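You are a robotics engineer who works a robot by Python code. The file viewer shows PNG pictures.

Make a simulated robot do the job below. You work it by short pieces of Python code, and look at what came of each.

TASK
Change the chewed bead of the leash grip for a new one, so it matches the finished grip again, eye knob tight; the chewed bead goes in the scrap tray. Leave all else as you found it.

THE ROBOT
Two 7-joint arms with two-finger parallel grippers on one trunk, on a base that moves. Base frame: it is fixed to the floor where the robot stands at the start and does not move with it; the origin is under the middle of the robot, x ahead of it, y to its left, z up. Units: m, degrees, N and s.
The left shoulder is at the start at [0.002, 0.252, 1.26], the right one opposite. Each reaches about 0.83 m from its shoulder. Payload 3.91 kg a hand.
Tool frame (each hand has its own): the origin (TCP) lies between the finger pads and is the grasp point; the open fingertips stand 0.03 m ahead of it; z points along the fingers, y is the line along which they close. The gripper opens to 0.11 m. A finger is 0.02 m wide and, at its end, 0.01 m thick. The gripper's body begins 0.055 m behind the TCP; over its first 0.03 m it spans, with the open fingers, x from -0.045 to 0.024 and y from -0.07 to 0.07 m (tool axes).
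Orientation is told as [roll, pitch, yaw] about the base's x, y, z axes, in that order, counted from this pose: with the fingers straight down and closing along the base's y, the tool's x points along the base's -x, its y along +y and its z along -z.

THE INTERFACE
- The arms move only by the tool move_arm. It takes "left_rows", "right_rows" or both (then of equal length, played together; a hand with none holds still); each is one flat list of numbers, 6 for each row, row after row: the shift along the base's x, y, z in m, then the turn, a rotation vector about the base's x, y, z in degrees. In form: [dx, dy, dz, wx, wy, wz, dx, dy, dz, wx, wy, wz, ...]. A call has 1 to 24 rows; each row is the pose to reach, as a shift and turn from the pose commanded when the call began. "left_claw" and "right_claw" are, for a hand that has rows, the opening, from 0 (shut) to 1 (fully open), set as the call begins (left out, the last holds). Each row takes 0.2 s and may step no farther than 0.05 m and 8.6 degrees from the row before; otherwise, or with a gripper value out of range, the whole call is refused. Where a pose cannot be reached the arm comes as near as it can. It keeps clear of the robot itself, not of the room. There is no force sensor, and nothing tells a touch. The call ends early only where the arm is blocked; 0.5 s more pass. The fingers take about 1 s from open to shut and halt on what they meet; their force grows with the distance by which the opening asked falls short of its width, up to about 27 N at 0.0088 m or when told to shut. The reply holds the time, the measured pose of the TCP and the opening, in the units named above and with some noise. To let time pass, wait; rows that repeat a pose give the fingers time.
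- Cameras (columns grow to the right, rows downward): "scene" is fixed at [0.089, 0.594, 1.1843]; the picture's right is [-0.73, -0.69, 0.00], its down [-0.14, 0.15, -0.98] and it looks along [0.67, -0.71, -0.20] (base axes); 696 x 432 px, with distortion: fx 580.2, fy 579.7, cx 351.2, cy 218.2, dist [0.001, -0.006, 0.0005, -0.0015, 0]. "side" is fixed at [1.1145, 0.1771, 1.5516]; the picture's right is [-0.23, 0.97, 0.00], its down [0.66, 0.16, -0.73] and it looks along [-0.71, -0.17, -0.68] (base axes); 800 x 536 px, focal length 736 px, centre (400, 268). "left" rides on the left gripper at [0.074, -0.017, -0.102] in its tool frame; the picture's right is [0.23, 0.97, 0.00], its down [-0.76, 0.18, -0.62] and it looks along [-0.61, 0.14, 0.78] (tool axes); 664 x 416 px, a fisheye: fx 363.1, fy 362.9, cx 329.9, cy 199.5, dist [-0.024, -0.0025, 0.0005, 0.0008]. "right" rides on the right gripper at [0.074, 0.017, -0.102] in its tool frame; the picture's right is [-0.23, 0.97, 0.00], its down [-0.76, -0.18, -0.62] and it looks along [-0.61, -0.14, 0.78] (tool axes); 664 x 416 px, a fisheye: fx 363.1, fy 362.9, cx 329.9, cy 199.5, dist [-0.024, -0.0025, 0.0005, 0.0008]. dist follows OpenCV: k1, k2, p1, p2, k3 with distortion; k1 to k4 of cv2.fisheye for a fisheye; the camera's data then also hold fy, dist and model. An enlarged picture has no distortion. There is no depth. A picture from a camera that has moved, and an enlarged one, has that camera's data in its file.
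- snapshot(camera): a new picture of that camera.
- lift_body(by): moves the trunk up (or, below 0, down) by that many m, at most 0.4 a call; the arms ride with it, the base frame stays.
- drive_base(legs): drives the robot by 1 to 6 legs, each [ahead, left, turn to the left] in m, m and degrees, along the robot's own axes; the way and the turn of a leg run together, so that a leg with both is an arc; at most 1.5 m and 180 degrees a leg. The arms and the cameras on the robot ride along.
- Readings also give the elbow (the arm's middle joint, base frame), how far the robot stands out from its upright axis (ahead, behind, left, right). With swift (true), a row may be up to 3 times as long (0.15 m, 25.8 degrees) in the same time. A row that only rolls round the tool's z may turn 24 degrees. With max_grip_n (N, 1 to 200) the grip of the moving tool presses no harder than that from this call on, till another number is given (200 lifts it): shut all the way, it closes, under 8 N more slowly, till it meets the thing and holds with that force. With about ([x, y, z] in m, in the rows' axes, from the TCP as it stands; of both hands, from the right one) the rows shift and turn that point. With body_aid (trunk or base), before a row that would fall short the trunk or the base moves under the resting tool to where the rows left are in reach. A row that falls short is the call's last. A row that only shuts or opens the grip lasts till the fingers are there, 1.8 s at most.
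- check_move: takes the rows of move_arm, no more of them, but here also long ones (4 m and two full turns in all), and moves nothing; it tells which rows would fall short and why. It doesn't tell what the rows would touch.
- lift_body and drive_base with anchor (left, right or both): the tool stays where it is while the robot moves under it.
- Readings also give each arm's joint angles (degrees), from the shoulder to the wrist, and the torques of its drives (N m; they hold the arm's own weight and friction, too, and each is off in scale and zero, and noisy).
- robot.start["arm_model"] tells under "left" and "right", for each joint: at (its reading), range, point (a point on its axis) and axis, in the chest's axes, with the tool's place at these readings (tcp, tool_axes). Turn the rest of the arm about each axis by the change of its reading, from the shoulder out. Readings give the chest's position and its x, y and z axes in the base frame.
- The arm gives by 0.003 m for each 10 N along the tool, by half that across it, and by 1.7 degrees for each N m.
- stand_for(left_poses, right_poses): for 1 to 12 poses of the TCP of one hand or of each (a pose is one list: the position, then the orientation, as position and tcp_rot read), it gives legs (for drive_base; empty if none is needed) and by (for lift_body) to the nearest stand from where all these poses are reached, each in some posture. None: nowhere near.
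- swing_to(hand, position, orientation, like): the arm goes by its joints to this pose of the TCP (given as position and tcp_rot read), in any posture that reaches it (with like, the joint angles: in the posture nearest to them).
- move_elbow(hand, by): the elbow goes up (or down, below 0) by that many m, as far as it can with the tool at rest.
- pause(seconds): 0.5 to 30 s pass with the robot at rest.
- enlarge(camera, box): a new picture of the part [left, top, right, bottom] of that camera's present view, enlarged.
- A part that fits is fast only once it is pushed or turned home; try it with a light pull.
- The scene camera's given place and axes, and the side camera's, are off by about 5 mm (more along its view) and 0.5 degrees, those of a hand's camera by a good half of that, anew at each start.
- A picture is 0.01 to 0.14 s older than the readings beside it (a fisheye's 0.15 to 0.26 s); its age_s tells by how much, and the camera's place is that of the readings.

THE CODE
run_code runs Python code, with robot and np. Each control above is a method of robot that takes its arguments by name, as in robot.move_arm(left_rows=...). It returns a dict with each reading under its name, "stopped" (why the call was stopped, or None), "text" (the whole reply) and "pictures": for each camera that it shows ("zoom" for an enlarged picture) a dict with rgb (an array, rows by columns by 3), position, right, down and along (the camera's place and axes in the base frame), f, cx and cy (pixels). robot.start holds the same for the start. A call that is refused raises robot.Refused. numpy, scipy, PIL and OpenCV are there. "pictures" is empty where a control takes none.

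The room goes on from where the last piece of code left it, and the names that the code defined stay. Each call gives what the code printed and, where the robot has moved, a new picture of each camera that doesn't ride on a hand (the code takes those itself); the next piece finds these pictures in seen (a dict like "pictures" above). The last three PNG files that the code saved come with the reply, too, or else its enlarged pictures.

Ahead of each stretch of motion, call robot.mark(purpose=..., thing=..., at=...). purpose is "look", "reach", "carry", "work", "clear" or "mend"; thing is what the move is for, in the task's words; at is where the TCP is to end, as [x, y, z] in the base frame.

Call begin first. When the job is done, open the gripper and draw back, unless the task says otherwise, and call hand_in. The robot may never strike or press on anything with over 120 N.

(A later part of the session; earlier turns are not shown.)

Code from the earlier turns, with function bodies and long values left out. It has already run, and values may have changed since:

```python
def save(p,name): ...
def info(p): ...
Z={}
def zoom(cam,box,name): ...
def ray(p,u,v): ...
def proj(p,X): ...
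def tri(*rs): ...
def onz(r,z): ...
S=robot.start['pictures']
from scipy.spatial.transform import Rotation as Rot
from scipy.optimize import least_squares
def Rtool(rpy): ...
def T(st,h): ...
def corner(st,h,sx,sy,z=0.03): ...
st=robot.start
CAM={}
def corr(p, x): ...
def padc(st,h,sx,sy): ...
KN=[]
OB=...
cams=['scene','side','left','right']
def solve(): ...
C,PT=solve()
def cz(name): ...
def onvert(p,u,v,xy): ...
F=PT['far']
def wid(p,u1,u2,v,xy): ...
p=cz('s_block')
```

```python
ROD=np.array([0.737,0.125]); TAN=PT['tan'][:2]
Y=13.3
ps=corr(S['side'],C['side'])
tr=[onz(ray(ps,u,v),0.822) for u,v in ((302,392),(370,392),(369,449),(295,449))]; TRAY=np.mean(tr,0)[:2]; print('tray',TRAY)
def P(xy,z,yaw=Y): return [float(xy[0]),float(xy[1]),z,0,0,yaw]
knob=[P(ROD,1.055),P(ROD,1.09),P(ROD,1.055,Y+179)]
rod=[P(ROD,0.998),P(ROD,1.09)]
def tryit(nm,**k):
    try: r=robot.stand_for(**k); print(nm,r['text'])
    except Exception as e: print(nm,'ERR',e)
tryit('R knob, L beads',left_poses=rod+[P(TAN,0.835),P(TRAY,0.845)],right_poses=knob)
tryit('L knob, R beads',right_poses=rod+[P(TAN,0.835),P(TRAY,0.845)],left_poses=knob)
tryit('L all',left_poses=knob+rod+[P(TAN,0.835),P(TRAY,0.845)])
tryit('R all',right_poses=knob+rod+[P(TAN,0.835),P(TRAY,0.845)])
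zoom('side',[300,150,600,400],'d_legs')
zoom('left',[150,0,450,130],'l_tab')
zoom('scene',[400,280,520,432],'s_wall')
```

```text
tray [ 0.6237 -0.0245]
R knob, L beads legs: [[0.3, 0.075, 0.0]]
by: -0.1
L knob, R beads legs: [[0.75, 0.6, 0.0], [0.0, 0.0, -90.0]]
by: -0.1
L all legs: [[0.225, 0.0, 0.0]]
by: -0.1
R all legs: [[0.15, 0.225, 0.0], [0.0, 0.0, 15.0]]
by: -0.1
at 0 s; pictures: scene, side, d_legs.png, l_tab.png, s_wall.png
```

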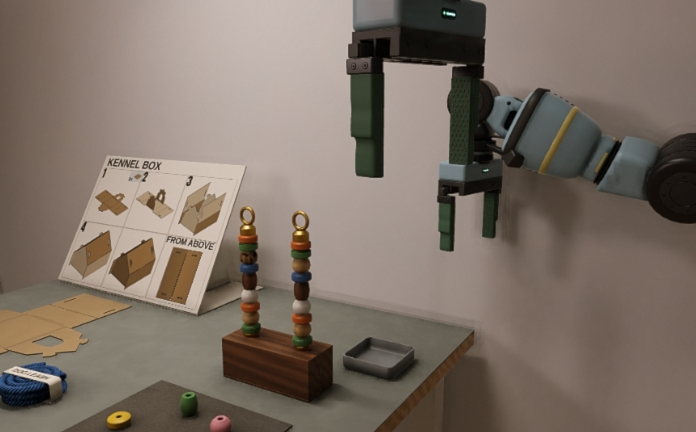

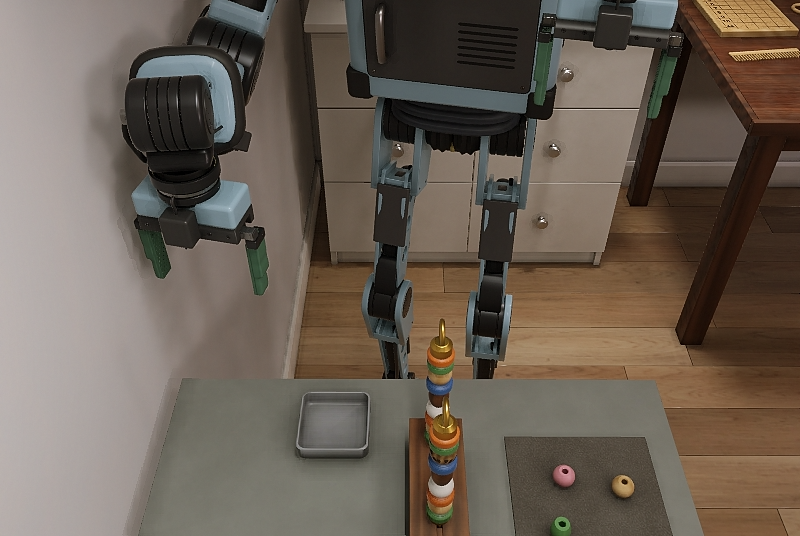

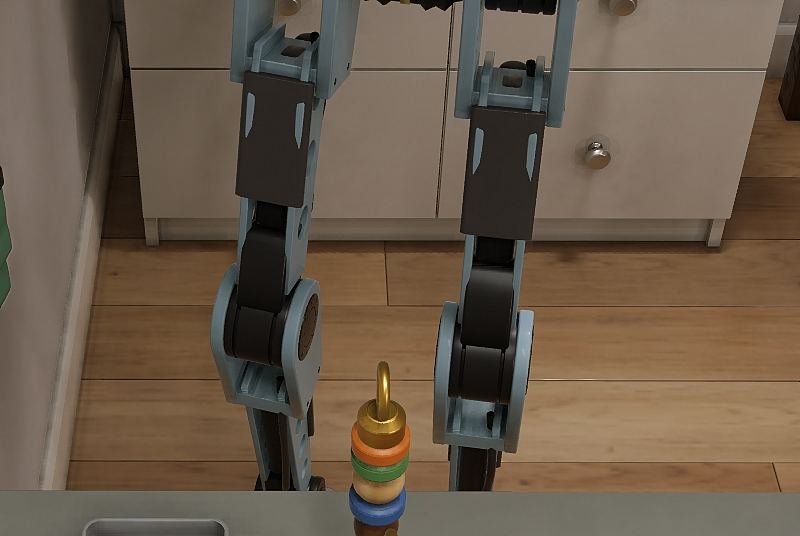

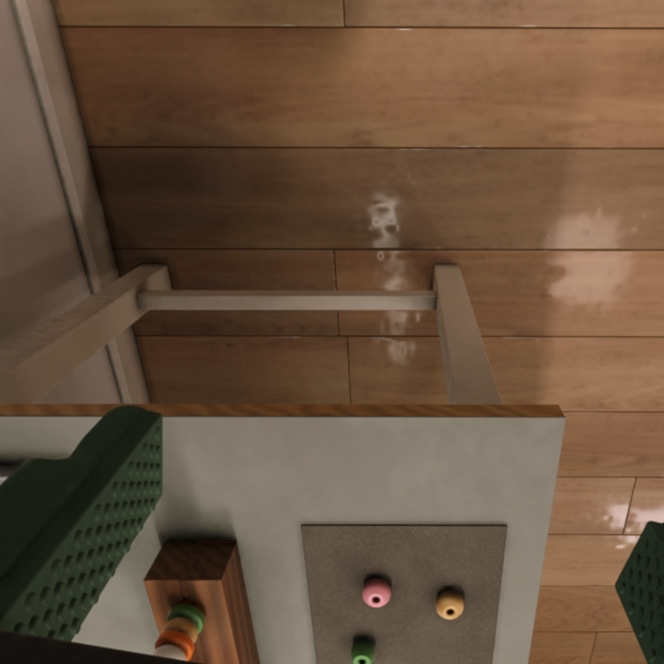

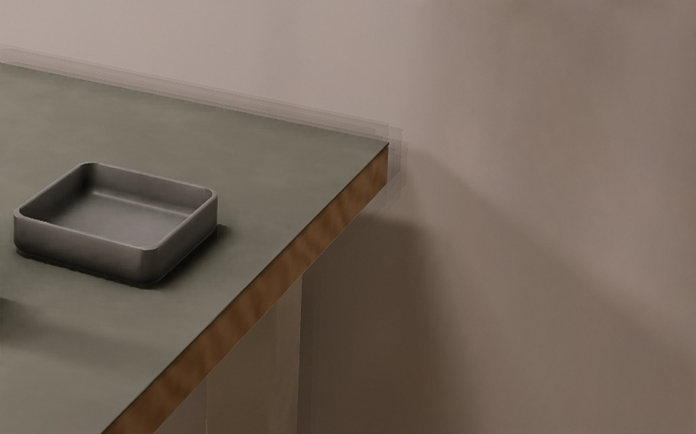

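```python
AM=robot.start['arm_model']
def fk(h,q):
    m=AM[h]; R=np.eye(3); t=np.zeros(3); pts=[]
    for i in range(7):
        a=np.array(m['axis'][i]); a=a/np.linalg.norm(a); p=np.array(m['point'][i])
        pts.append(R@p+t)
        Ri=Rot.from_rotvec(a*np.radians(q[i]-m['at'][i])).as_matrix()
        t=R@(p-Ri@p)+t; R=R@Ri
    return R@np.array(m['tcp'])+t, R@np.array(m['tool_axes']).T, np.array(pts)
cp0=np.array(st['chest position']); cR0=np.array(st['chest axes']).T
for h in ('left','right'):
    p,R,pts=fk(h,st[h+'_joint angles']); print(h,cp0+cR0@p,(cR0@R).round(3),cp0+cR0@pts[3],st[h+'_elbow'])
def chest(x,y,th):
    Rz=Rot.from_euler('z',th,degrees=True).as_matrix(); return Rz@cp0+[x,y,0],Rz@cR0
def ik(h,ch,pos,rpy,q0,w=0.0005):
    cp,cR=ch; Rt=Rtool(rpy); rg=np.array(AM[h]['range'])
    def f(q):
        p,R,_=fk(h,q)
        return np.r_[(cp+cR@p-pos)*100,Rot.from_matrix(Rt.T@cR@R).as_rotvec()*20,(q-q0)*w]
    s=least_squares(f,np.clip(q0,rg[:,0]+3,rg[:,1]-3),bounds=(rg[:,0]+2,rg[:,1]-2))
    p,R,pts=fk(h,s.x)
    return s.x,np.linalg.norm(s.fun[:6]),cp+cR@pts[3]
c_,s_=np.cos(np.radians(Y)),np.sin(np.radians(Y))
U=np.array([c_,s_,0]);V=np.array([-s_,c_,0])
def uv(X): X=np.r_[X,0][:3]; return np.array([X@U,X@V,X[2]])
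def xy(u,v): return (u*U+v*V)[:2]
def ony(r,y): o,w=r; return o+w*(y-o[1])/w[1]
print('knees',ony(ray(ps,388,305),-0.1),ony(ray(ps,490,320),0.1),'belly',ony(ray(ps,450,110),0))
pl=cz('l_tab'); print('legs',uv(onz(ray(pl,447,265),0)),uv(onz(ray(pl,152,265),0)),'wall',uv(onz(ray(pl,92,150),0)))
for (u0,v0,th) in ((0.28,0.08,13.3),(0.28,0.06,5),(0.30,0.08,8),(0.26,0.12,13.3),(0.3,0.1,13.3)):
    ch=chest(*xy(u0,v0),th); print('stand',u0,v0,th)
    for h in ('left','right'):
        for nm,pp in (('knob',P(ROD,1.055)),('above',P(ROD,1.10)),('chew',P(ROD,0.998)),('tan',P(TAN,0.835)),('tray',P(TRAY,0.845))):
            q,e,el=ik(h,ch,np.array(pp[:3]),pp[3:],np.array([70,20,-40,70,40,-105,25.]))
            print('  ',h,nm,np.round(q),round(e,3),uv(el).round(3))
```

```text
left [0.3726 0.2174 1.1666] [[-1.     0.    -0.   ]
 [-0.     1.    -0.001]
 [ 0.    -0.001 -1.   ]] [0.2384 0.4863 1.286 ] [0.2403, 0.4858, 1.2865]
right [ 0.5702 -0.1775  0.9998] [[-1.    -0.001 -0.001]
 [-0.001  1.     0.   ]
 [ 0.001  0.    -1.   ]] [ 0.2903 -0.2635  1.0925] [0.2909, -0.2663, 1.0914]
knees [ 0.0781 -0.1     0.4568] [-0.1394  0.1     0.2341] belly [0.012  0.     0.8937]
Traceback (most recent call last):
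  File "code12", line 30, in <module>
    pl=cz('l_tab'); print('legs',uv(onz(ray(pl,447,265),0)),uv(onz(ray(pl,152,265),0)),'wall',uv(onz(ray(pl,92,150),0)))
  File "code10", line 5, in cz
    def cz(name): return corr(Z[name],C[CAM[name]])
                                        ~~~^^^^^^
KeyError: 'l_tab'
at 0 s; pictures: none, as the robot has not moved
```

```python
def zoom(cam,box,name):
    r=robot.enlarge(camera=cam,box=box); p=r['pictures']['zoom']; Z[name]=p; CAM[name]=cam; save(p,name+'.png'); return p
CAM['l_tab']='left'
pl=cz('l_tab'); print('legs',uv(onz(ray(pl,447,265),0)),uv(onz(ray(pl,152,265),0)),'wall',uv(onz(ray(pl,92,150),0)))
for (u0,v0,th) in ((0.28,0.08,13.3),(0.28,0.06,5),(0.30,0.08,8),(0.26,0.12,13.3),(0.3,0.1,13.3)):
    ch=chest(*xy(u0,v0),th); print('stand',u0,v0,th)
    for h in ('left','right'):
        for nm,pp in (('knob',P(ROD,1.055)),('above',P(ROD,1.10)),('chew',P(ROD,0.998)),('tan',P(TAN,0.835)),('tray',P(TRAY,0.845))):
            q,e,el=ik(h,ch,np.array(pp[:3]),pp[3:],np.array([70,20,-40,70,40,-105,25.]))
            print('  ',h,nm,np.round(q),round(e,3),uv(el).round(3))
```

```text
legs [0.5642 0.1924 0.    ] [ 0.5629 -0.3182  0.    ] wall [ 0.4011 -0.3728 -0.    ]
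stand 0.28 0.08 13.3
   left knob [  75.  -21.  -51.   53.   42. -110.   57.] 0.0 [0.569 0.191 1.163]
   left above [  80.  -21.  -51.   52.   47. -112.   59.] 0.0 [0.577 0.191 1.192]
   left chew [  69.  -21.  -52.   51.   38. -104.   55.] 0.0 [0.557 0.191 1.135]
   left tan [  39.   13.  -50.   89.   33. -101.   49.] 0.0 [0.474 0.383 0.992]
   left tray [ 61. -21. -90.  60.  54. -77.  82.] 4.034 [0.525 0.185 1.085]
   right knob [  71.   23.  -56.   94.   66. -113.   59.] 0.0 [ 0.573 -0.279  1.136]
   right above [  79.   24.  -59.   94.   74. -113.   62.] 0.0 [ 0.585 -0.286  1.178]
   right chew [  60.   20.  -50.   93.   54. -113.   53.] 0.0 [ 0.551 -0.263  1.084]
   right tan [ 46. -11. -57.  64.  27. -95.  55.] 0.0 [ 0.5   -0.085  1.023]
   right tray [ 23.  41. -40. 116.  42. -98.  47.] 0.0 [ 0.376 -0.378  1.014]
stand 0.28 0.06 5
   left knob [  73.   -5.  -55.   70.   52. -113.   68.] 0.0 [0.615 0.212 1.142]
   left above [  81.   -3.  -59.   70.   62. -113.   72.] 0.0 [0.63  0.217 1.183]
   left chew [  62.   -9.  -46.   69.   35. -113.   59.] 0.0 [0.583 0.195 1.091]
   left tan [  33.   23.  -44.   99.   34. -102.   53.] 0.0 [0.488 0.396 0.986]
   left tray [ 57. -21. -78.  54.  45. -87.  80.] 0.0 [0.528 0.13  1.072]
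   right knob [  73.    9.  -57.   83.   60. -113.   52.] 0.0 [ 0.548 -0.26   1.139]
   right above [  80.   10.  -60.   82.   69. -113.   55.] 0.0 [ 0.56  -0.268  1.18 ]
   right chew [  62.    6.  -50.   81.   47. -113.   45.] 0.0 [ 0.526 -0.24   1.087]
   right tan [ 56. -21. -73.  47.  41. -85.  56.] 0.0 [ 0.499 -0.079  1.073]
   right tray [  31.   31.  -47.  109.   39. -101.   43.] 0.0 [ 0.363 -0.36   0.998]
stand 0.3 0.08 8
   left knob [  72.  -12.  -55.   67.   49. -113.   68.] 0.0 [0.614 0.212 1.143]
   left above [  80.  -10.  -59.   67.   59. -113.   72.] 0.0 [0.63  0.218 1.184]
   left chew [  62.  -15.  -48.   66.   34. -112.   60.] 0.0 [0.585 0.2   1.097]
   left tan [  34.   19.  -47.   99.   32. -103.   54.] 0.0 [0.495 0.4   0.981]
   left tray [ 61. -21. -90.  58.  55. -80.  87.] 2.009 [0.555 0.161 1.087]
   right knob [  72.   18.  -58.   93.   65. -113.   58.] 0.0 [ 0.57  -0.277  1.137]
   right above [  79.   19.  -61.   93.   73. -113.   61.] 0.0 [ 0.582 -0.284  1.178]
   right chew [  61.   15.  -52.   92.   53. -113.   52.] 0.0 [ 0.548 -0.261  1.085]
   right tan [ 46. -15. -60.  63.  26. -95.  55.] 0.0 [ 0.496 -0.082  1.023]
   right tray [ 26.  38. -44. 115.  41. -99.  45.] 0.0 [ 0.37  -0.37   1.008]
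stand 0.26 0.12 13.3
   left knob [ 95. -21. -90.  40.  88. -86.  61.] 1.494 [0.561 0.225 1.251]
   left above [100. -21. -90.  40.  93. -89.  61.] 1.52 [0.561 0.225 1.279]
   left chew [ 88. -21. -90.  40.  82. -82.  61.] 1.709 [0.558 0.225 1.215]
   left tan [ 43.   6. -51.  80.  31. -99.  49.] 0.0 [0.473 0.384 1.002]
   left tray [ 62. -21. -90.  58.  54. -70.  81.] 7.233 [0.507 0.225 1.088]
   right knob [  70.   26.  -53.   91.   64. -113.   52.] 0.0 [ 0.546 -0.257  1.137]
   right above [  78.   28.  -57.   91.   73. -113.   55.] 0.0 [ 0.557 -0.265  1.178]
   right chew [  59.   22.  -45.   90.   52. -113.   45.] 0.0 [ 0.526 -0.238  1.085]
   right tan [ 47.  -6. -55.  67.  29. -96.  52.] 0.0 [ 0.486 -0.073  1.02 ]
   right tray [ 23.  45. -37. 112.  46. -95.  41.] 0.0 [ 0.356 -0.354  1.029]
stand 0.3 0.1 13.3
   left knob [  77.  -21.  -58.   54.   50. -107.   63.] 0.0 [0.591 0.209 1.173]
   left above [  83.  -21.  -59.   54.   56. -109.   65.] 0.0 [0.598 0.209 1.203]
   left chew [  71.  -21.  -60.   52.   46. -102.   61.] 0.0 [0.58  0.208 1.144]
   left tan [  38.   11.  -52.   92.   31. -102.   52.] 0.0 [0.487 0.394 0.986]
   left tray [ 59. -21. -90.  63.  52. -76.  85.] 5.195 [0.539 0.205 1.077]
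   right knob [  70.   28.  -56.  100.   68. -113.   61.] 0.0 [ 0.582 -0.285  1.135]
   right above [  78.   29.  -59.  100.   76. -113.   64.] 0.0 [ 0.594 -0.291  1.177]
   right chew [  59.   25.  -50.   99.   57. -113.   55.] 0.0 [ 0.559 -0.27   1.083]
   right tan [ 43.  -6. -57.  73.  27. -99.  57.] 0.0 [ 0.508 -0.09   1.005]
   right tray [ 20.  46. -39. 119.  44. -95.  47.] 0.0 [ 0.378 -0.38   1.028]
at 0 s; pictures: none, as the robot has not moved
```

```python
pc=corr(S['scene'],C['scene'])
for nm,(u,v) in dict(posterFR=(196,315),posterFL=(58,279),posterBR=(262,288),leash=(33,395),card=(133,306),matfar=(161,380)).items():
    X=onz(ray(pc,u,v),0.80); print(nm,X,uv(X))
def swivel_scan(h,ch,pp):
    out=[]
    for q0 in ([50,0,-10,80,10,-110,10],[60,10,-40,80,40,-105,30],[80,20,-65,80,70,-100,50],[100,20,-90,80,90,-90,60]):
        q,e,el=ik(h,ch,np.array(pp[:3]),pp[3:],np.array(q0,float)); out.append((np.round(q).astype(int).tolist(),round(e,2),uv(el).round(2).tolist()))
    return out
for (u0,v0,th) in ((0.28,0.12,0),(0.29,0.13,2)):
    ch=chest(*xy(u0,v0),th); print('stand',u0,v0,th,xy(u0,v0))
    for h,nm,pp in (('left','discs',P(ROD,1.017)),('left','above',P(ROD,1.09)),('right','knob',P(ROD,1.055)),('right','above',P(ROD,1.10)),('right','chew',P(ROD,0.998)),('right','tan',P(TAN,0.835)),('right','tray',P(TRAY,0.845))):
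        print(h,nm)
        for o in swivel_scan(h,ch,pp): print('    ',o)
```

```text
posterFR [1.0045 0.0543 0.8   ] [ 0.9901 -0.1783  0.8   ]
posterFL [1.4225 0.1462 0.8   ] [ 1.418 -0.185  0.8  ]
posterBR [ 1.0433 -0.1288  0.8   ] [ 0.9857 -0.3654  0.8   ]
leash [0.8997 0.3685 0.8   ] [0.9603 0.1517 0.8   ]
card [1.1351 0.1123 0.8   ] [ 1.1305 -0.1518  0.8   ]
matfar [0.8147 0.2276 0.8   ] [0.8452 0.0341 0.8   ]
stand 0.28 0.12 0 [0.2449 0.1812]
left discs
     ([65, -15, -41, 61, 29, -113, 60], np.float64(0.0), [0.59, 0.2, 1.11])
     ([65, -14, -43, 61, 32, -112, 62], np.float64(0.0), [0.59, 0.2, 1.11])
     ([79, -5, -70, 61, 64, -99, 74], np.float64(0.0), [0.64, 0.24, 1.17])
     ([92, -3, -93, 61, 87, -85, 77], np.float64(0.0), [0.65, 0.24, 1.23])
left above
     ([79, -9, -53, 62, 53, -113, 71], np.float64(0.0), [0.63, 0.22, 1.18])
     ([79, -9, -53, 62, 53, -113, 71], np.float64(0.0), [0.63, 0.22, 1.18])
     ([86, -5, -67, 62, 68, -105, 75], np.float64(0.0), [0.64, 0.23, 1.21])
     ([99, -2, -90, 62, 92, -91, 78], np.float64(0.0), [0.65, 0.25, 1.27])
right knob
     ([73, 10, -55, 80, 59, -113, 43], np.float64(0.0), [0.52, -0.23, 1.14])
     ([73, 10, -55, 80, 59, -113, 43], np.float64(0.0), [0.52, -0.23, 1.14])
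     ([81, 14, -68, 80, 71, -104, 48], np.float64(0.0), [0.52, -0.25, 1.18])
     ([96, 17, -92, 80, 90, -88, 50], np.float64(0.0), [0.53, -0.27, 1.26])
right above
     ([80, 11, -59, 80, 67, -113, 47], np.float64(0.0), [0.53, -0.24, 1.18])
     ([80, 11, -59, 80, 67, -113, 47], np.float64(0.0), [0.53, -0.24, 1.18])
     ([85, 13, -66, 80, 74, -108, 48], np.float64(0.0), [0.53, -0.25, 1.2])
     ([100, 16, -89, 80, 93, -92, 50], np.float64(0.0), [0.53, -0.26, 1.28])
right chew
     ([62, 6, -48, 79, 45, -113, 36], np.float64(0.0), [0.5, -0.2, 1.09])
     ([62, 6, -48, 79, 45, -113, 36], np.float64(0.0), [0.5, -0.2, 1.09])
     ([76, 14, -71, 79, 67, -99, 46], np.float64(0.0), [0.51, -0.25, 1.15])
     ([91, 16, -94, 79, 86, -83, 50], np.float64(0.0), [0.53, -0.26, 1.23])
right tan
     ([44, -21, -52, 56, 17, -95, 41], np.float64(0.0), [0.45, -0.03, 1.03])
     ([48, -18, -59, 56, 26, -93, 45], np.float64(0.0), [0.46, -0.05, 1.04])
     ([62, -14, -84, 56, 54, -83, 57], np.float64(0.0), [0.5, -0.08, 1.08])
     ([74, -15, -104, 56, 75, -71, 63], np.float64(0.0), [0.53, -0.08, 1.13])
right tray
     ([19, 8, -15, 104, 12, -113, 5], np.float64(0.0), [0.31, -0.19, 0.94])
     ([32, 31, -43, 104, 40, -101, 31], np.float64(0.0), [0.33, -0.31, 1.0])
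     ([56, 43, -77, 104, 58, -82, 47], np.float64(0.0), [0.38, -0.37, 1.09])
     ([78, 42, -106, 104, 68, -67, 55], np.float64(0.0), [0.42, -0.38, 1.17])
stand 0.29 0.13 2 [0.2523 0.1932]
left discs
     ([63, -21, -37, 58, 22, -113, 57], np.float64(0.0), [0.58, 0.19, 1.11])
     ([66, -17, -44, 58, 31, -111, 62], np.float64(0.0), [0.59, 0.2, 1.12])
     ([80, -9, -71, 58, 64, -99, 73], np.float64(0.0), [0.63, 0.24, 1.17])
     ([92, -7, -93, 58, 87, -85, 77], np.float64(0.0), [0.65, 0.24, 1.23])
left above
     ([78, -14, -52, 59, 50, -113, 69], np.float64(0.0), [0.62, 0.22, 1.18])
     ([78, -14, -52, 59, 50, -113, 69], np.float64(0.0), [0.62, 0.22, 1.18])
     ([86, -9, -67, 59, 68, -105, 75], np.float64(0.0), [0.64, 0.23, 1.21])
     ([99, -7, -90, 59, 92, -91, 77], np.float64(0.0), [0.65, 0.24, 1.27])
right knob
     ([72, 15, -56, 86, 62, -113, 47], np.float64(0.0), [0.53, -0.24, 1.14])
     ([72, 15, -56, 86, 62, -113, 47], np.float64(0.0), [0.53, -0.24, 1.14])
     ([80, 19, -67, 86, 72, -105, 50], np.float64(0.0), [0.53, -0.26, 1.17])
     ([96, 22, -92, 86, 90, -88, 53], np.float64(0.0), [0.54, -0.27, 1.26])
right above
     ([80, 17, -60, 86, 70, -113, 50], np.float64(0.0), [0.54, -0.25, 1.18])
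     ([80, 17, -60, 86, 70, -113, 50], np.float64(0.0), [0.54, -0.25, 1.18])
     ([83, 18, -65, 86, 75, -109, 51], np.float64(0.0), [0.54, -0.26, 1.2])
     ([100, 22, -89, 86, 93, -92, 53], np.float64(0.0), [0.54, -0.27, 1.28])
right chew
     ([62, 12, -49, 85, 49, -113, 40], np.float64(0.0), [0.51, -0.22, 1.09])
     ([62, 12, -49, 85, 49, -113, 40], np.float64(0.0), [0.51, -0.22, 1.09])
     ([75, 19, -70, 85, 68, -99, 49], np.float64(0.0), [0.52, -0.26, 1.15])
     ([91, 21, -95, 85, 86, -83, 53], np.float64(0.0), [0.54, -0.27, 1.23])
right tan
     ([36, -21, -42, 64, 5, -99, 35], np.float64(0.0), [0.43, -0.01, 1.01])
     ([45, -14, -59, 64, 26, -96, 48], np.float64(0.0), [0.47, -0.06, 1.02])
     ([61, -8, -84, 64, 53, -85, 61], np.float64(0.0), [0.52, -0.09, 1.07])
     ([74, -9, -104, 64, 74, -72, 68], np.float64(0.0), [0.55, -0.09, 1.13])
right tray
     ([16, 12, -14, 108, 15, -113, 7], np.float64(0.0), [0.31, -0.19, 0.94])
     ([28, 35, -40, 108, 41, -100, 32], np.float64(0.0), [0.33, -0.31, 1.0])
     ([55, 47, -77, 108, 58, -81, 48], np.float64(0.0), [0.38, -0.37, 1.1])
     ([77, 47, -106, 108, 66, -66, 56], np.float64(0.0), [0.43, -0.38, 1.17])
at 0 s; pictures: none, as the robot has not moved
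```

```python
robot.mark(purpose='reach',thing='eye knob of the leash grip',at=[0.737,0.125,1.054])
r=robot.drive_base(legs=[[0.25,0.18,0]]); print(r['text']); last=r
```

```text
t: 6.7
left_position: [0.6175, 0.3905, 1.1661]
left_tcp_rot: [0.0, 0.1, 0.1]
left_gripper_width: 0.11
left_joint angles: [101.5, 49.6, -78.0, 117.3, 100.0, -102.3, 69.1]
left_joint torques: [14.85, -0.57, 7.4, -0.66, -0.02, 0.05, 0.01]
left_elbow: [0.4839, 0.657, 1.2865]
right_position: [0.8167, -0.0043, 0.9994]
right_tcp_rot: [0.1, 0.2, 0.1]
right_gripper_width: 0.1101
right_joint angles: [61.9, 3.9, -22.1, 62.7, 22.1, -113.6, 19.2]
right_joint torques: [14.39, -1.06, 1.87, 4.77, -0.05, -0.03, 0.06]
right_elbow: [0.5359, -0.0898, 1.0925]
trunk travel left (down, up): [-0.514, 0.0]
robot x, y, heading: [0.246, 0.1724, 0.1]
stands out: [0.619, 0.28, 0.555, 0.331]
chest position: [0.2268, 0.1724, 1.262]
chest axes: [[0.9929, 0.0024, -0.1193], [-0.0024, 1.0, 0.0], [0.1193, 0.0003, 0.9929]]
stopped in leg 1: the robot was blocked (the scanner: something stands in the base's way); the commanded pose is now the measured one
at 7 s; pictures: scene, side
```

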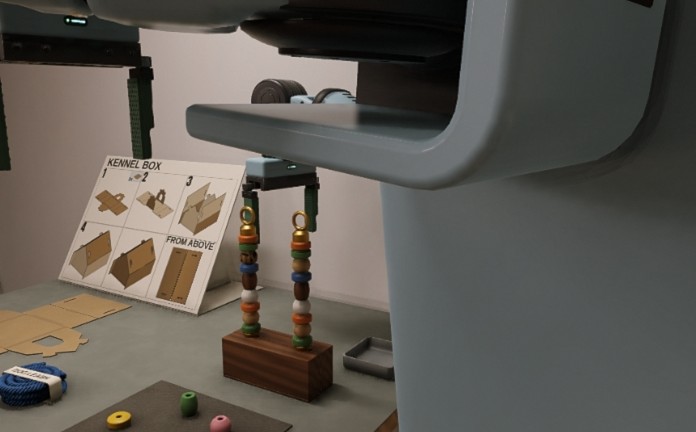

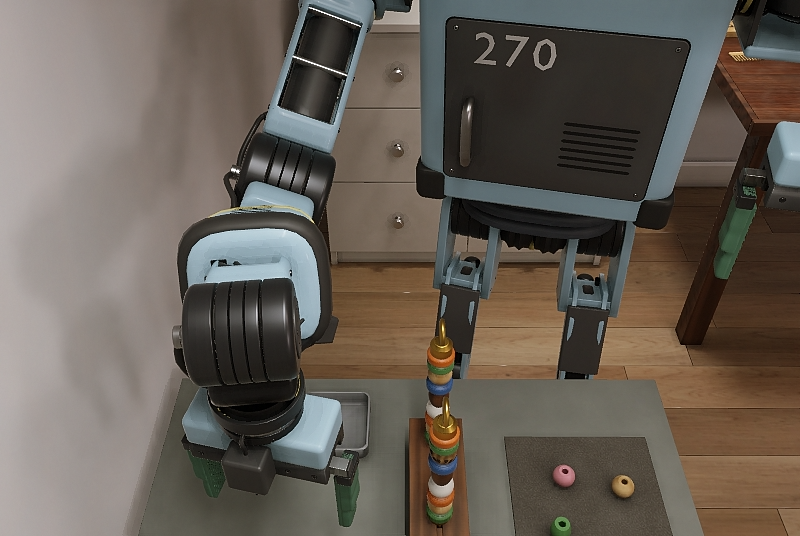

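```python
def read(n=6):
    rs=[robot.snapshot(camera='side') for i in range(n)]
    o={}
    for k in rs[0]:
        if k.startswith(('left_','right_')): o[k]=np.mean([r[k] for r in rs],0)
    o['sd']=np.std([r['right_position'] for r in rs],0)
    return o
r=robot.snapshot(camera='side'); print(r.keys(), r['text'])
```

```text
dict_keys(['stopped', 'text', 'taken', 'pictures']) taken
at 7 s; pictures: none, as the robot has not moved
```

```python
for i in range(3):
    p=robot.snapshot(camera='right')['pictures']['right']; print(info(p))
save(p,'right.png')
p=robot.snapshot(camera='left')['pictures']['left']; save(p,'left.png')
zoom('side',[180,440,380,536],'d_rf2')
for sx in (-1,1):
    for sy in (-1,1): print(sx,sy,proj(cz('d_rf2'),padc(last,'right',sx,sy)))
```

```text
{'position': [0.7416, 0.0128, 1.1034], 'right': [0.2248, 0.9744, 0.0009], 'down': [0.7621, -0.1764, 0.6229], 'along': [0.6071, -0.1394, -0.7823], 'f': 363.1, 'cx': 329.9, 'cy': 199.5, 'fy': 362.9, 'dist': [-0.024, -0.0025, 0.0005, 0.0008], 'model': 'fisheye', 'age_s': 0.248, 'rgb': (416, 664, 3)}
{'position': [0.7416, 0.0128, 1.1034], 'right': [0.2248, 0.9744, 0.0009], 'down': [0.7621, -0.1764, 0.6229], 'along': [0.6071, -0.1394, -0.7823], 'f': 363.1, 'cx': 329.9, 'cy': 199.5, 'fy': 362.9, 'dist': [-0.024, -0.0025, 0.0005, 0.0008], 'model': 'fisheye', 'age_s': 0.248, 'rgb': (416, 664, 3)}
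{'position': [0.7416, 0.0128, 1.1034], 'right': [0.2248, 0.9744, 0.0009], 'down': [0.7621, -0.1764, 0.6229], 'along': [0.6071, -0.1394, -0.7823], 'f': 363.1, 'cx': 329.9, 'cy': 199.5, 'fy': 362.9, 'dist': [-0.024, -0.0025, 0.0005, 0.0008], 'model': 'fisheye', 'age_s': 0.248, 'rgb': (416, 664, 3)}
-1 -1 [145.1163 389.7314]
-1 1 [631.0323 497.4576]
1 -1 [181.5217 310.3197]
1 1 [657.7175 413.2807]
at 7 s; pictures: right.png, left.png, d_rf2.png
```

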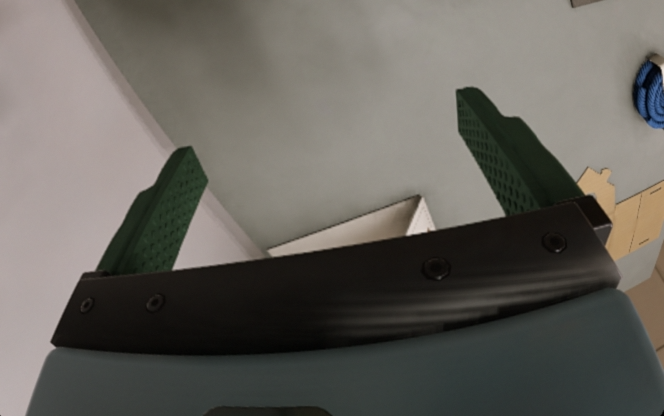

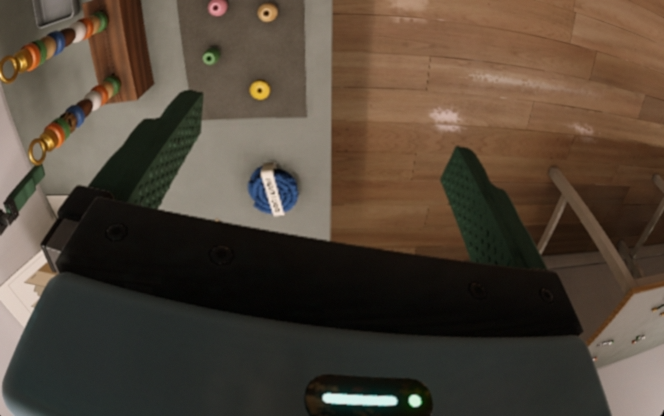

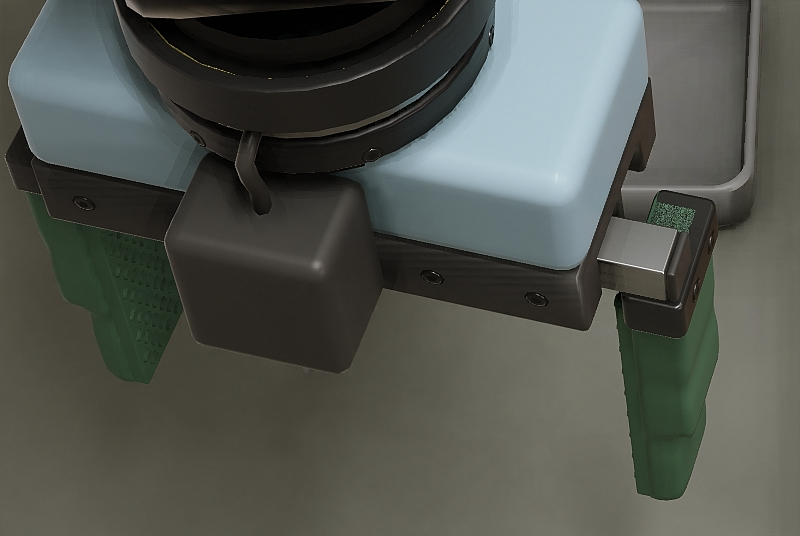

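```python
from scipy.interpolate import PchipInterpolator, CubicSpline
CMD={'left':np.r_[last['left_position'],0.1],'right':np.r_[last['right_position'],0.1]}  # x y z yaw (fingers down)
def path(h,wps,step=0.03,turn=7.5,n=None,ease=True):
    W=np.array([CMD[h]]+[np.array(w,float) for w in wps])
    seg=np.maximum(np.linalg.norm(np.diff(W[:,:3],axis=0),axis=1)/step,np.abs(np.diff(W[:,3]))/turn)
    s=np.r_[0,np.cumsum(np.maximum(seg,1e-3))]
    if n is None: n=max(1,int(np.ceil(s[-1]*(1.15 if ease else 1))))
    t=np.arange(1,n+1)/n
    if ease: t=0.6*t+0.4*(3*t**2-2*t**3)
    f=PchipInterpolator(s,W,axis=0) if len(W)>2 else (lambda x: W[0]+np.outer(x/s[-1],W[1]-W[0]))
    return f(t*s[-1])
def rows(h,Pp):
    d=np.array(Pp)-CMD[h]
    return [float(x) for r in d for x in (r[0],r[1],r[2],0,0,r[3])]
def show(r):
    print('t',r['t'],'stopped',r['stopped'])
    for h in ('left','right'):
        print(h,r[h+'_position'],r[h+'_tcp_rot'],'w',r[h+'_gripper_width'],'cmd',CMD[h].round(4),'\n   q',r[h+'_joint angles'],'tq',r[h+'_joint torques'],'elb uv',uv(r[h+'_elbow']).round(3))
    print('chest',r['chest position'])
def go(quiet=False,**k):
    global last
    a={}
    for h in ('left','right'):
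        if h in k: a[h+'_rows']=rows(h,k[h])
    for kk in k:
        if kk not in ('left','right'): a[kk]=k[kk]
    r=robot.move_arm(**a); last=r
    for h in ('left','right'):
        if h in k: CMD[h]=np.array(k[h][-1],float)
    if not quiet or r['stopped']: show(r)
    if r['stopped']: print(r['text'])
    return r
def chk(**k):
    r=robot.check_move(**{h+'_rows':rows(h,k[h]) for h in k}); print(r['text']); return r
Pp=path('right',[[0.805,0.012,1.06,3],[0.77,0.06,1.095,8],[0.737,0.125,1.09,Y]])
print(Pp); chk(right=Pp)
```

```text
[[ 0.815  -0.0019  1.0205  0.7994]
 [ 0.8102  0.0049  1.0445  1.9339]
 [ 0.8022  0.0157  1.0658  3.5087]
 [ 0.7866  0.036   1.0859  5.7114]
 [ 0.7697  0.0605  1.095   8.0506]
 [ 0.7563  0.0842  1.0947 10.1269]
 [ 0.7452  0.1067  1.093  11.9234]
 [ 0.737   0.125   1.09   13.3   ]]
every row is in reach
at 7 s; pictures: scene, side
```

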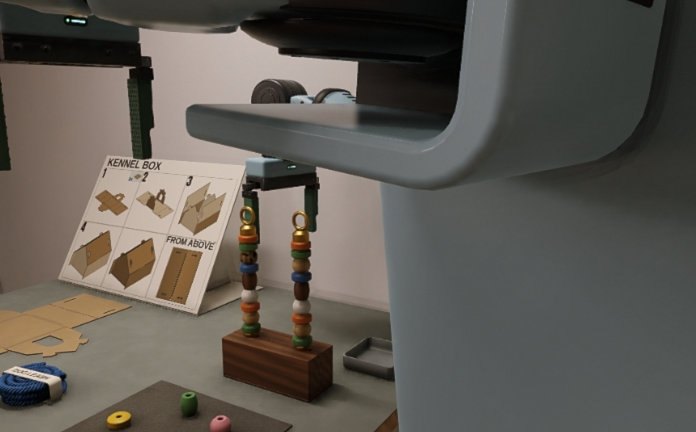

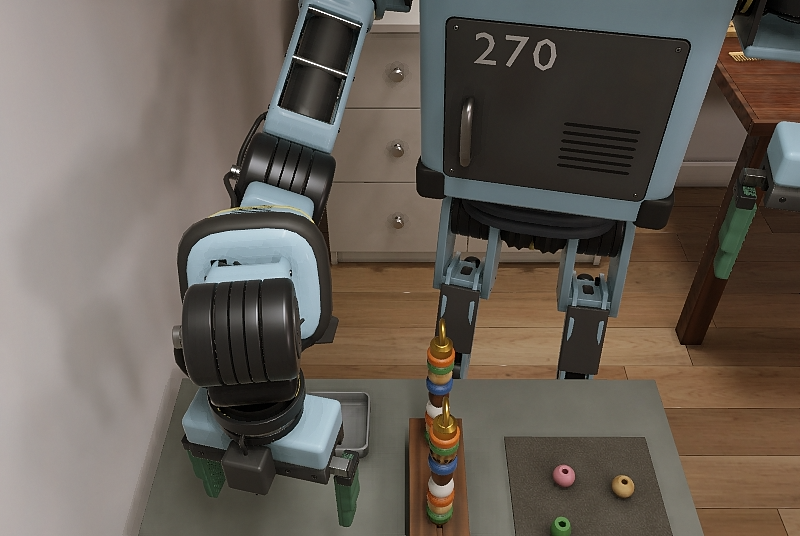

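```python
robot.mark(purpose='reach',thing='eye knob of the leash grip',at=[0.737,0.125,1.054])
go(right=Pp,right_claw=0.35)
zoom('scene',[205,165,305,260],'s_h1')
zoom('side',[400,350,490,440],'d_h1')
zoom('right',[250,70,430,250],'r_h1')
for nm in ('s_h1','d_h1','r_h1'):
    print(nm,[(sx,sy,proj(cz(nm),padc(last,'right',sx,sy)).round(0).tolist()) for sx in (-1,1) for sy in (-1,1)],proj(cz(nm),PT['far']))
```

```text
t 8.8 stopped None
left [0.6176, 0.3907, 1.1662] [0.0, 0.0, 0.1] w 0.11 cmd [0.6175 0.3905 1.1661 0.1   ] 
   q [101.6, 49.6, -77.9, 117.4, 100.1, -102.4, 69.1] tq [14.8, -0.47, 6.88, -1.28, 0.08, 0.0, 0.03] elb uv [0.623 0.531 1.285]
right [0.7364, 0.1261, 1.0904] [0.0, 0.0, 13.4] w 0.0384 cmd [ 0.737  0.125  1.09  13.3  ] 
   q [84.4, 12.5, -67.2, 79.7, 73.6, -107.0, 49.0] tq [13.51, -0.52, 5.8, 2.01, 0.05, -0.06, -0.06] elb uv [ 0.528 -0.251  1.201]
chest [0.229, 0.1734, 1.2617]
s_h1 [(-1, -1, [325.0, 137.0]), (-1, 1, [238.0, 155.0]), (1, -1, [376.0, 142.0]), (1, 1, [290.0, 160.0])] [312.0406 231.3474]
d_h1 [(-1, -1, [283.0, 316.0]), (-1, 1, [566.0, 316.0]), (1, -1, [279.0, 202.0]), (1, 1, [556.0, 201.0])] [405.5329 371.237 ]
r_h1 [(-1, -1, [136.0, 363.0]), (-1, 1, [455.0, 299.0]), (1, -1, [82.0, 216.0]), (1, 1, [428.0, 141.0])] [267.6519 170.184 ]
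at 9 s; pictures: scene, side, s_h1.png, d_h1.png, r_h1.png
```

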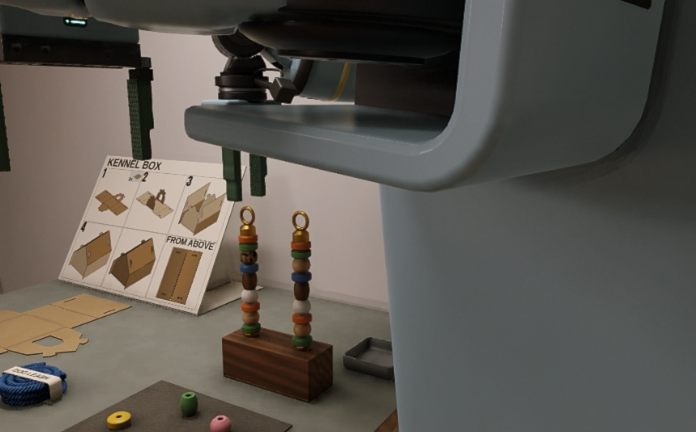

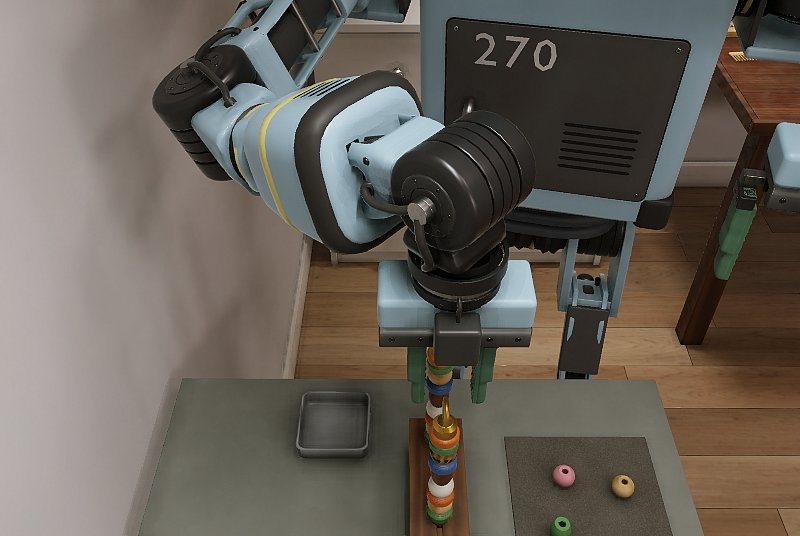

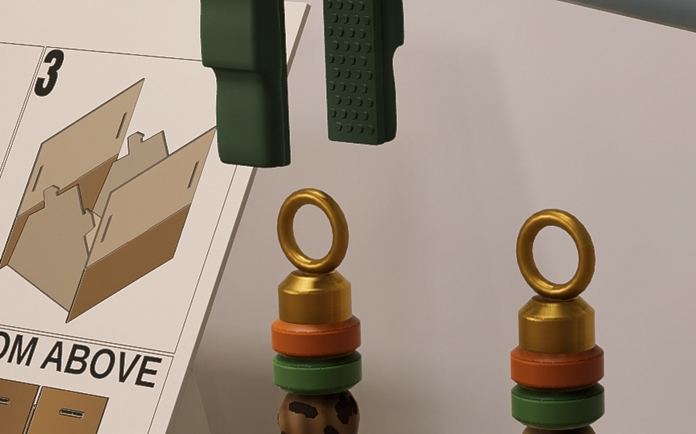

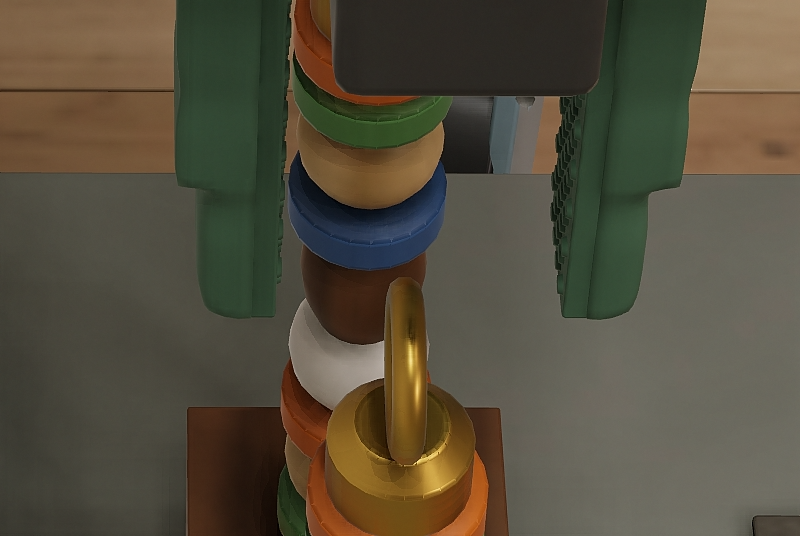

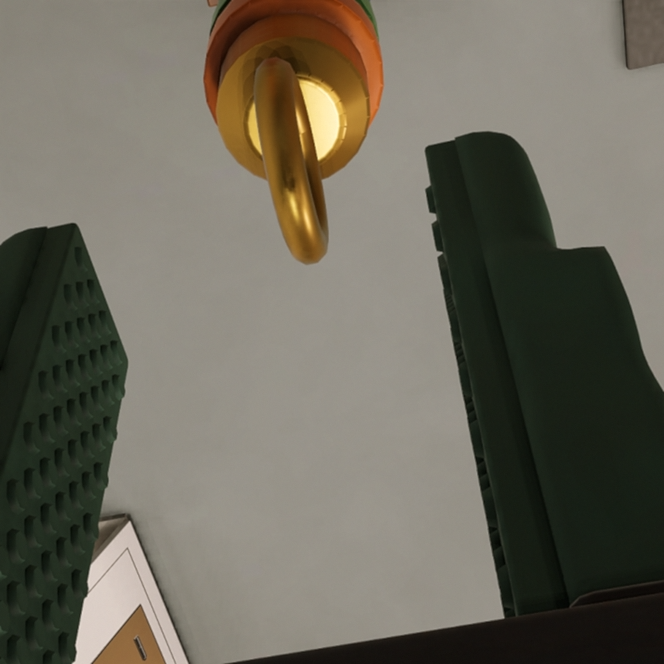

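```python
zoom('side',[400,350,490,440],'d_h1')
zoom('right',[250,70,430,250],'r_h1')
print(info(Z['r_h1']))
print(proj(cz('r_h1'),PT['far']))
```

```text
{'position': [0.6609, 0.1242, 1.1935], 'right': [-0.0042, 1.0, -0.0022], 'down': [0.7812, 0.0047, 0.6243], 'along': [0.6243, 0.0009, -0.7812], 'f': 1246.8, 'cx': 292.8, 'cy': 482.2, 'age_s': 0.244, 'rgb': (664, 664, 3)}
[267.6519 170.184 ]
at 9 s; pictures: d_h1.png, r_h1.png
```

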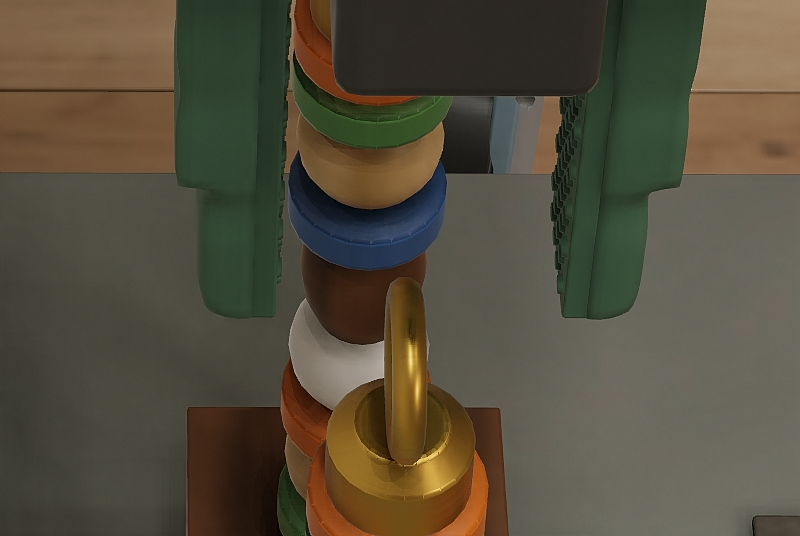

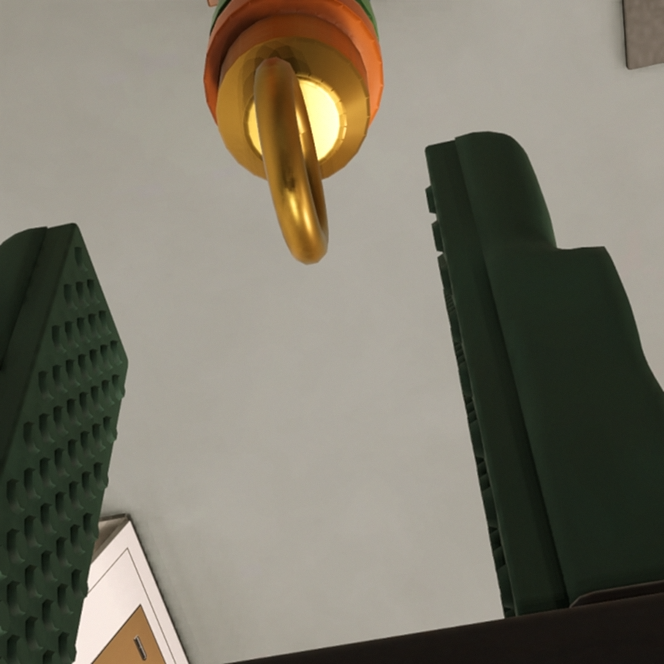

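```python
x0,y0=0.7371,0.1250
go(right=[[x0,y0,z,Y] for z in (1.076,1.063,1.0555,1.054)])
def look3(tag,sb=[205,175,305,270],db=[400,375,490,465],rb=[250,70,430,250],h='right'):
    zoom('scene',sb,'s_'+tag); zoom('side',db,'d_'+tag); zoom(h,rb,h[0]+'_'+tag)
    for nm in ('s_'+tag,'d_'+tag,h[0]+'_'+tag):
        print(nm,[(sx,sy,proj(cz(nm),padc(last,h,sx,sy)).round(0).tolist()) for sx in (-1,1) for sy in (-1,1)],proj(cz(nm),PT['far']))
look3('h2')
```

```text
t 9.8 stopped None
left [0.6174, 0.3906, 1.1661] [0.0, 0.0, 0.1] w 0.11 cmd [0.6175 0.3905 1.1661 0.1   ] 
   q [101.5, 49.6, -77.9, 117.3, 100.1, -102.3, 69.1] tq [14.51, -1.11, 6.53, -1.43, -0.01, 0.09, 0.04] elb uv [0.623 0.531 1.285]
right [0.7378, 0.1258, 1.0555] [0.0, 0.0, 13.4] w 0.0384 cmd [ 0.7371  0.125   1.054  13.3   ] 
   q [83.3, 13.5, -72.0, 79.3, 73.9, -101.6, 48.8] tq [13.41, -0.8, 5.6, 2.06, -0.07, 0.02, 0.09] elb uv [ 0.526 -0.255  1.19 ]
chest [0.2285, 0.1733, 1.2618]
s_h2 [(-1, -1, [327.0, 201.0]), (-1, 1, [241.0, 224.0]), (1, -1, [377.0, 208.0]), (1, 1, [293.0, 231.0])] [312.0406 185.6474]
d_h2 [(-1, -1, [274.0, 323.0]), (-1, 1, [547.0, 322.0]), (1, -1, [271.0, 209.0]), (1, 1, [537.0, 208.0])] [405.5329 222.437 ]
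r_h2 [(-1, -1, [127.0, 365.0]), (-1, 1, [448.0, 301.0]), (1, -1, [72.0, 218.0]), (1, 1, [420.0, 142.0])] [256.8061 296.8734]
at 10 s; pictures: scene, side, s_h2.png, d_h2.png, r_h2.png
```

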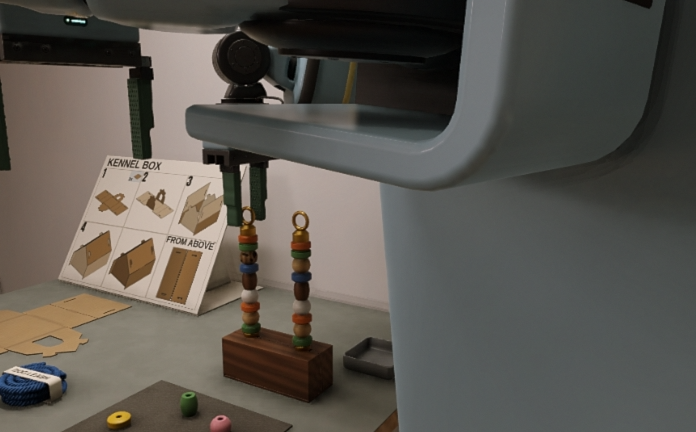

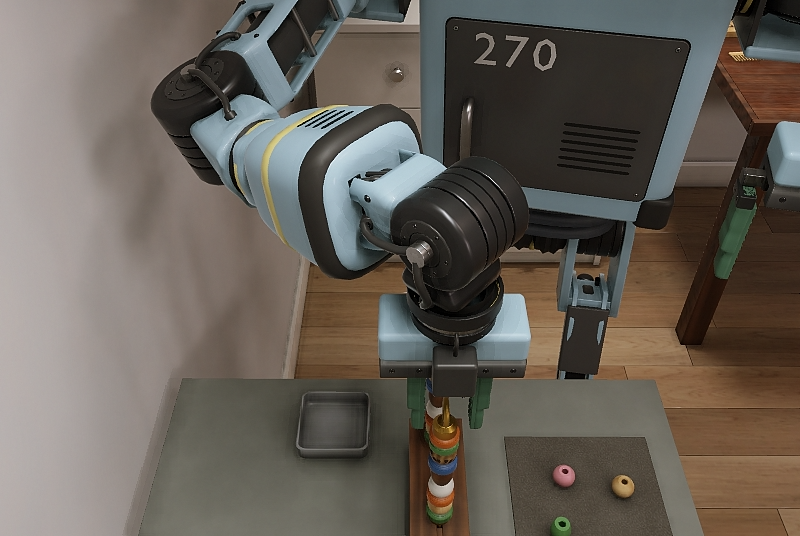

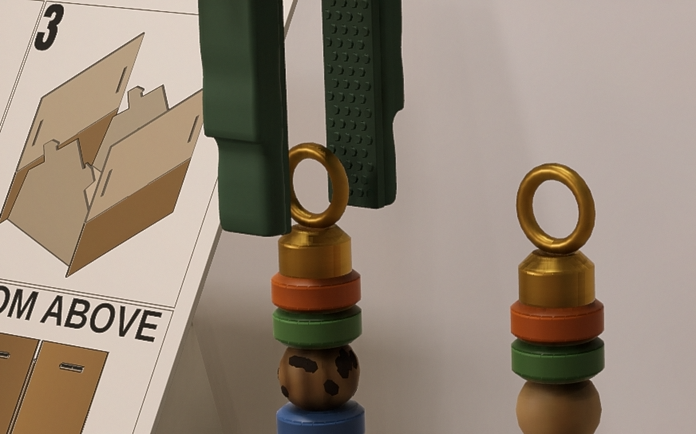

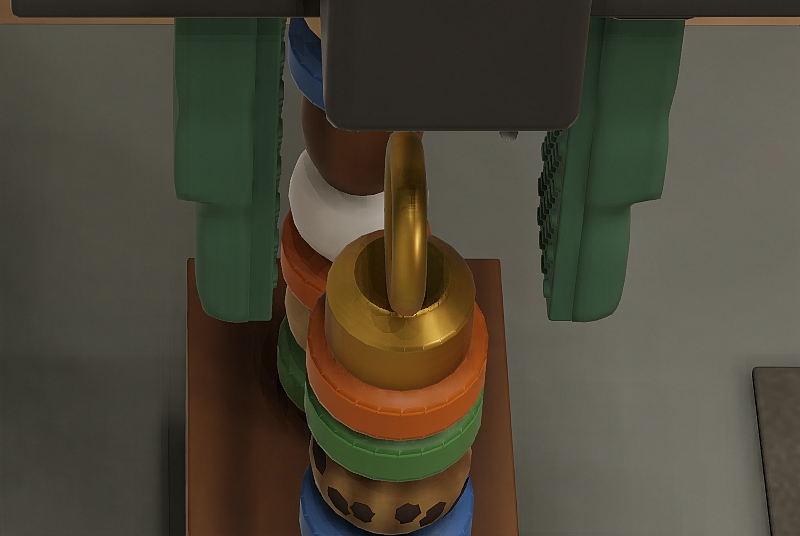

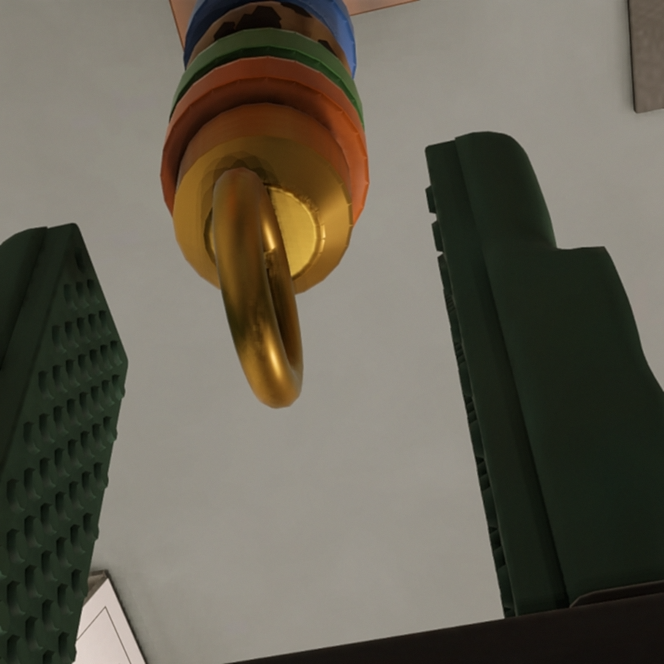

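```python
zoom('side',[390,400,500,536],'d_blk0')
robot.mark(purpose='work',thing='eye knob: unscrew',at=[0.737,0.125,1.056])
go(right=[CMD['right'].copy()],right_claw=0.0)
c=CMD['right'].copy()
go(right=[c+[0,0,0,a] for a in (5,10,15)])
zoom('side',[390,400,500,536],'d_blk1')
zoom('scene',[205,175,305,270],'s_h3')
```

```text
t 10.5 stopped None
left [0.6175, 0.3905, 1.1661] [0.0, 0.1, 0.1] w 0.11 cmd [0.6175 0.3905 1.1661 0.1   ] 
   q [101.5, 49.6, -78.0, 117.3, 100.1, -102.3, 69.1] tq [15.04, -1.05, 6.76, -1.63, 0.05, -0.04, 0.02] elb uv [0.623 0.531 1.285]
right [0.7379, 0.1257, 1.0554] [0.0, 0.0, 13.4] w 0.0044 cmd [ 0.7371  0.125   1.054  13.3   ] 
   q [83.2, 13.5, -72.0, 79.3, 73.9, -101.6, 48.8] tq [13.5, -1.37, 5.58, 2.13, -0.03, -0.04, 0.02] elb uv [ 0.526 -0.255  1.19 ]
chest [0.2285, 0.1732, 1.2618]
t 11.5 stopped None
left [0.6174, 0.3905, 1.1661] [0.0, 0.1, 0.1] w 0.11 cmd [0.6175 0.3905 1.1661 0.1   ] 
   q [101.5, 49.6, -78.0, 117.3, 100.1, -102.3, 69.1] tq [14.52, -0.32, 6.54, -1.08, 0.0, -0.04, 0.06] elb uv [0.623 0.531 1.285]
right [0.7369, 0.1245, 1.0556] [-0.2, -0.3, 28.0] w 0.0043 cmd [ 0.7371  0.125   1.054  28.3   ] 
   q [83.7, 13.8, -72.8, 79.8, 74.4, -101.0, 34.6] tq [13.52, -1.33, 5.27, 2.48, 0.15, -0.41, -0.17] elb uv [ 0.525 -0.258  1.19 ]
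chest [0.2262, 0.1736, 1.2615]
at 11 s; pictures: scene, side, d_blk0.png, d_blk1.png, s_h3.png
```

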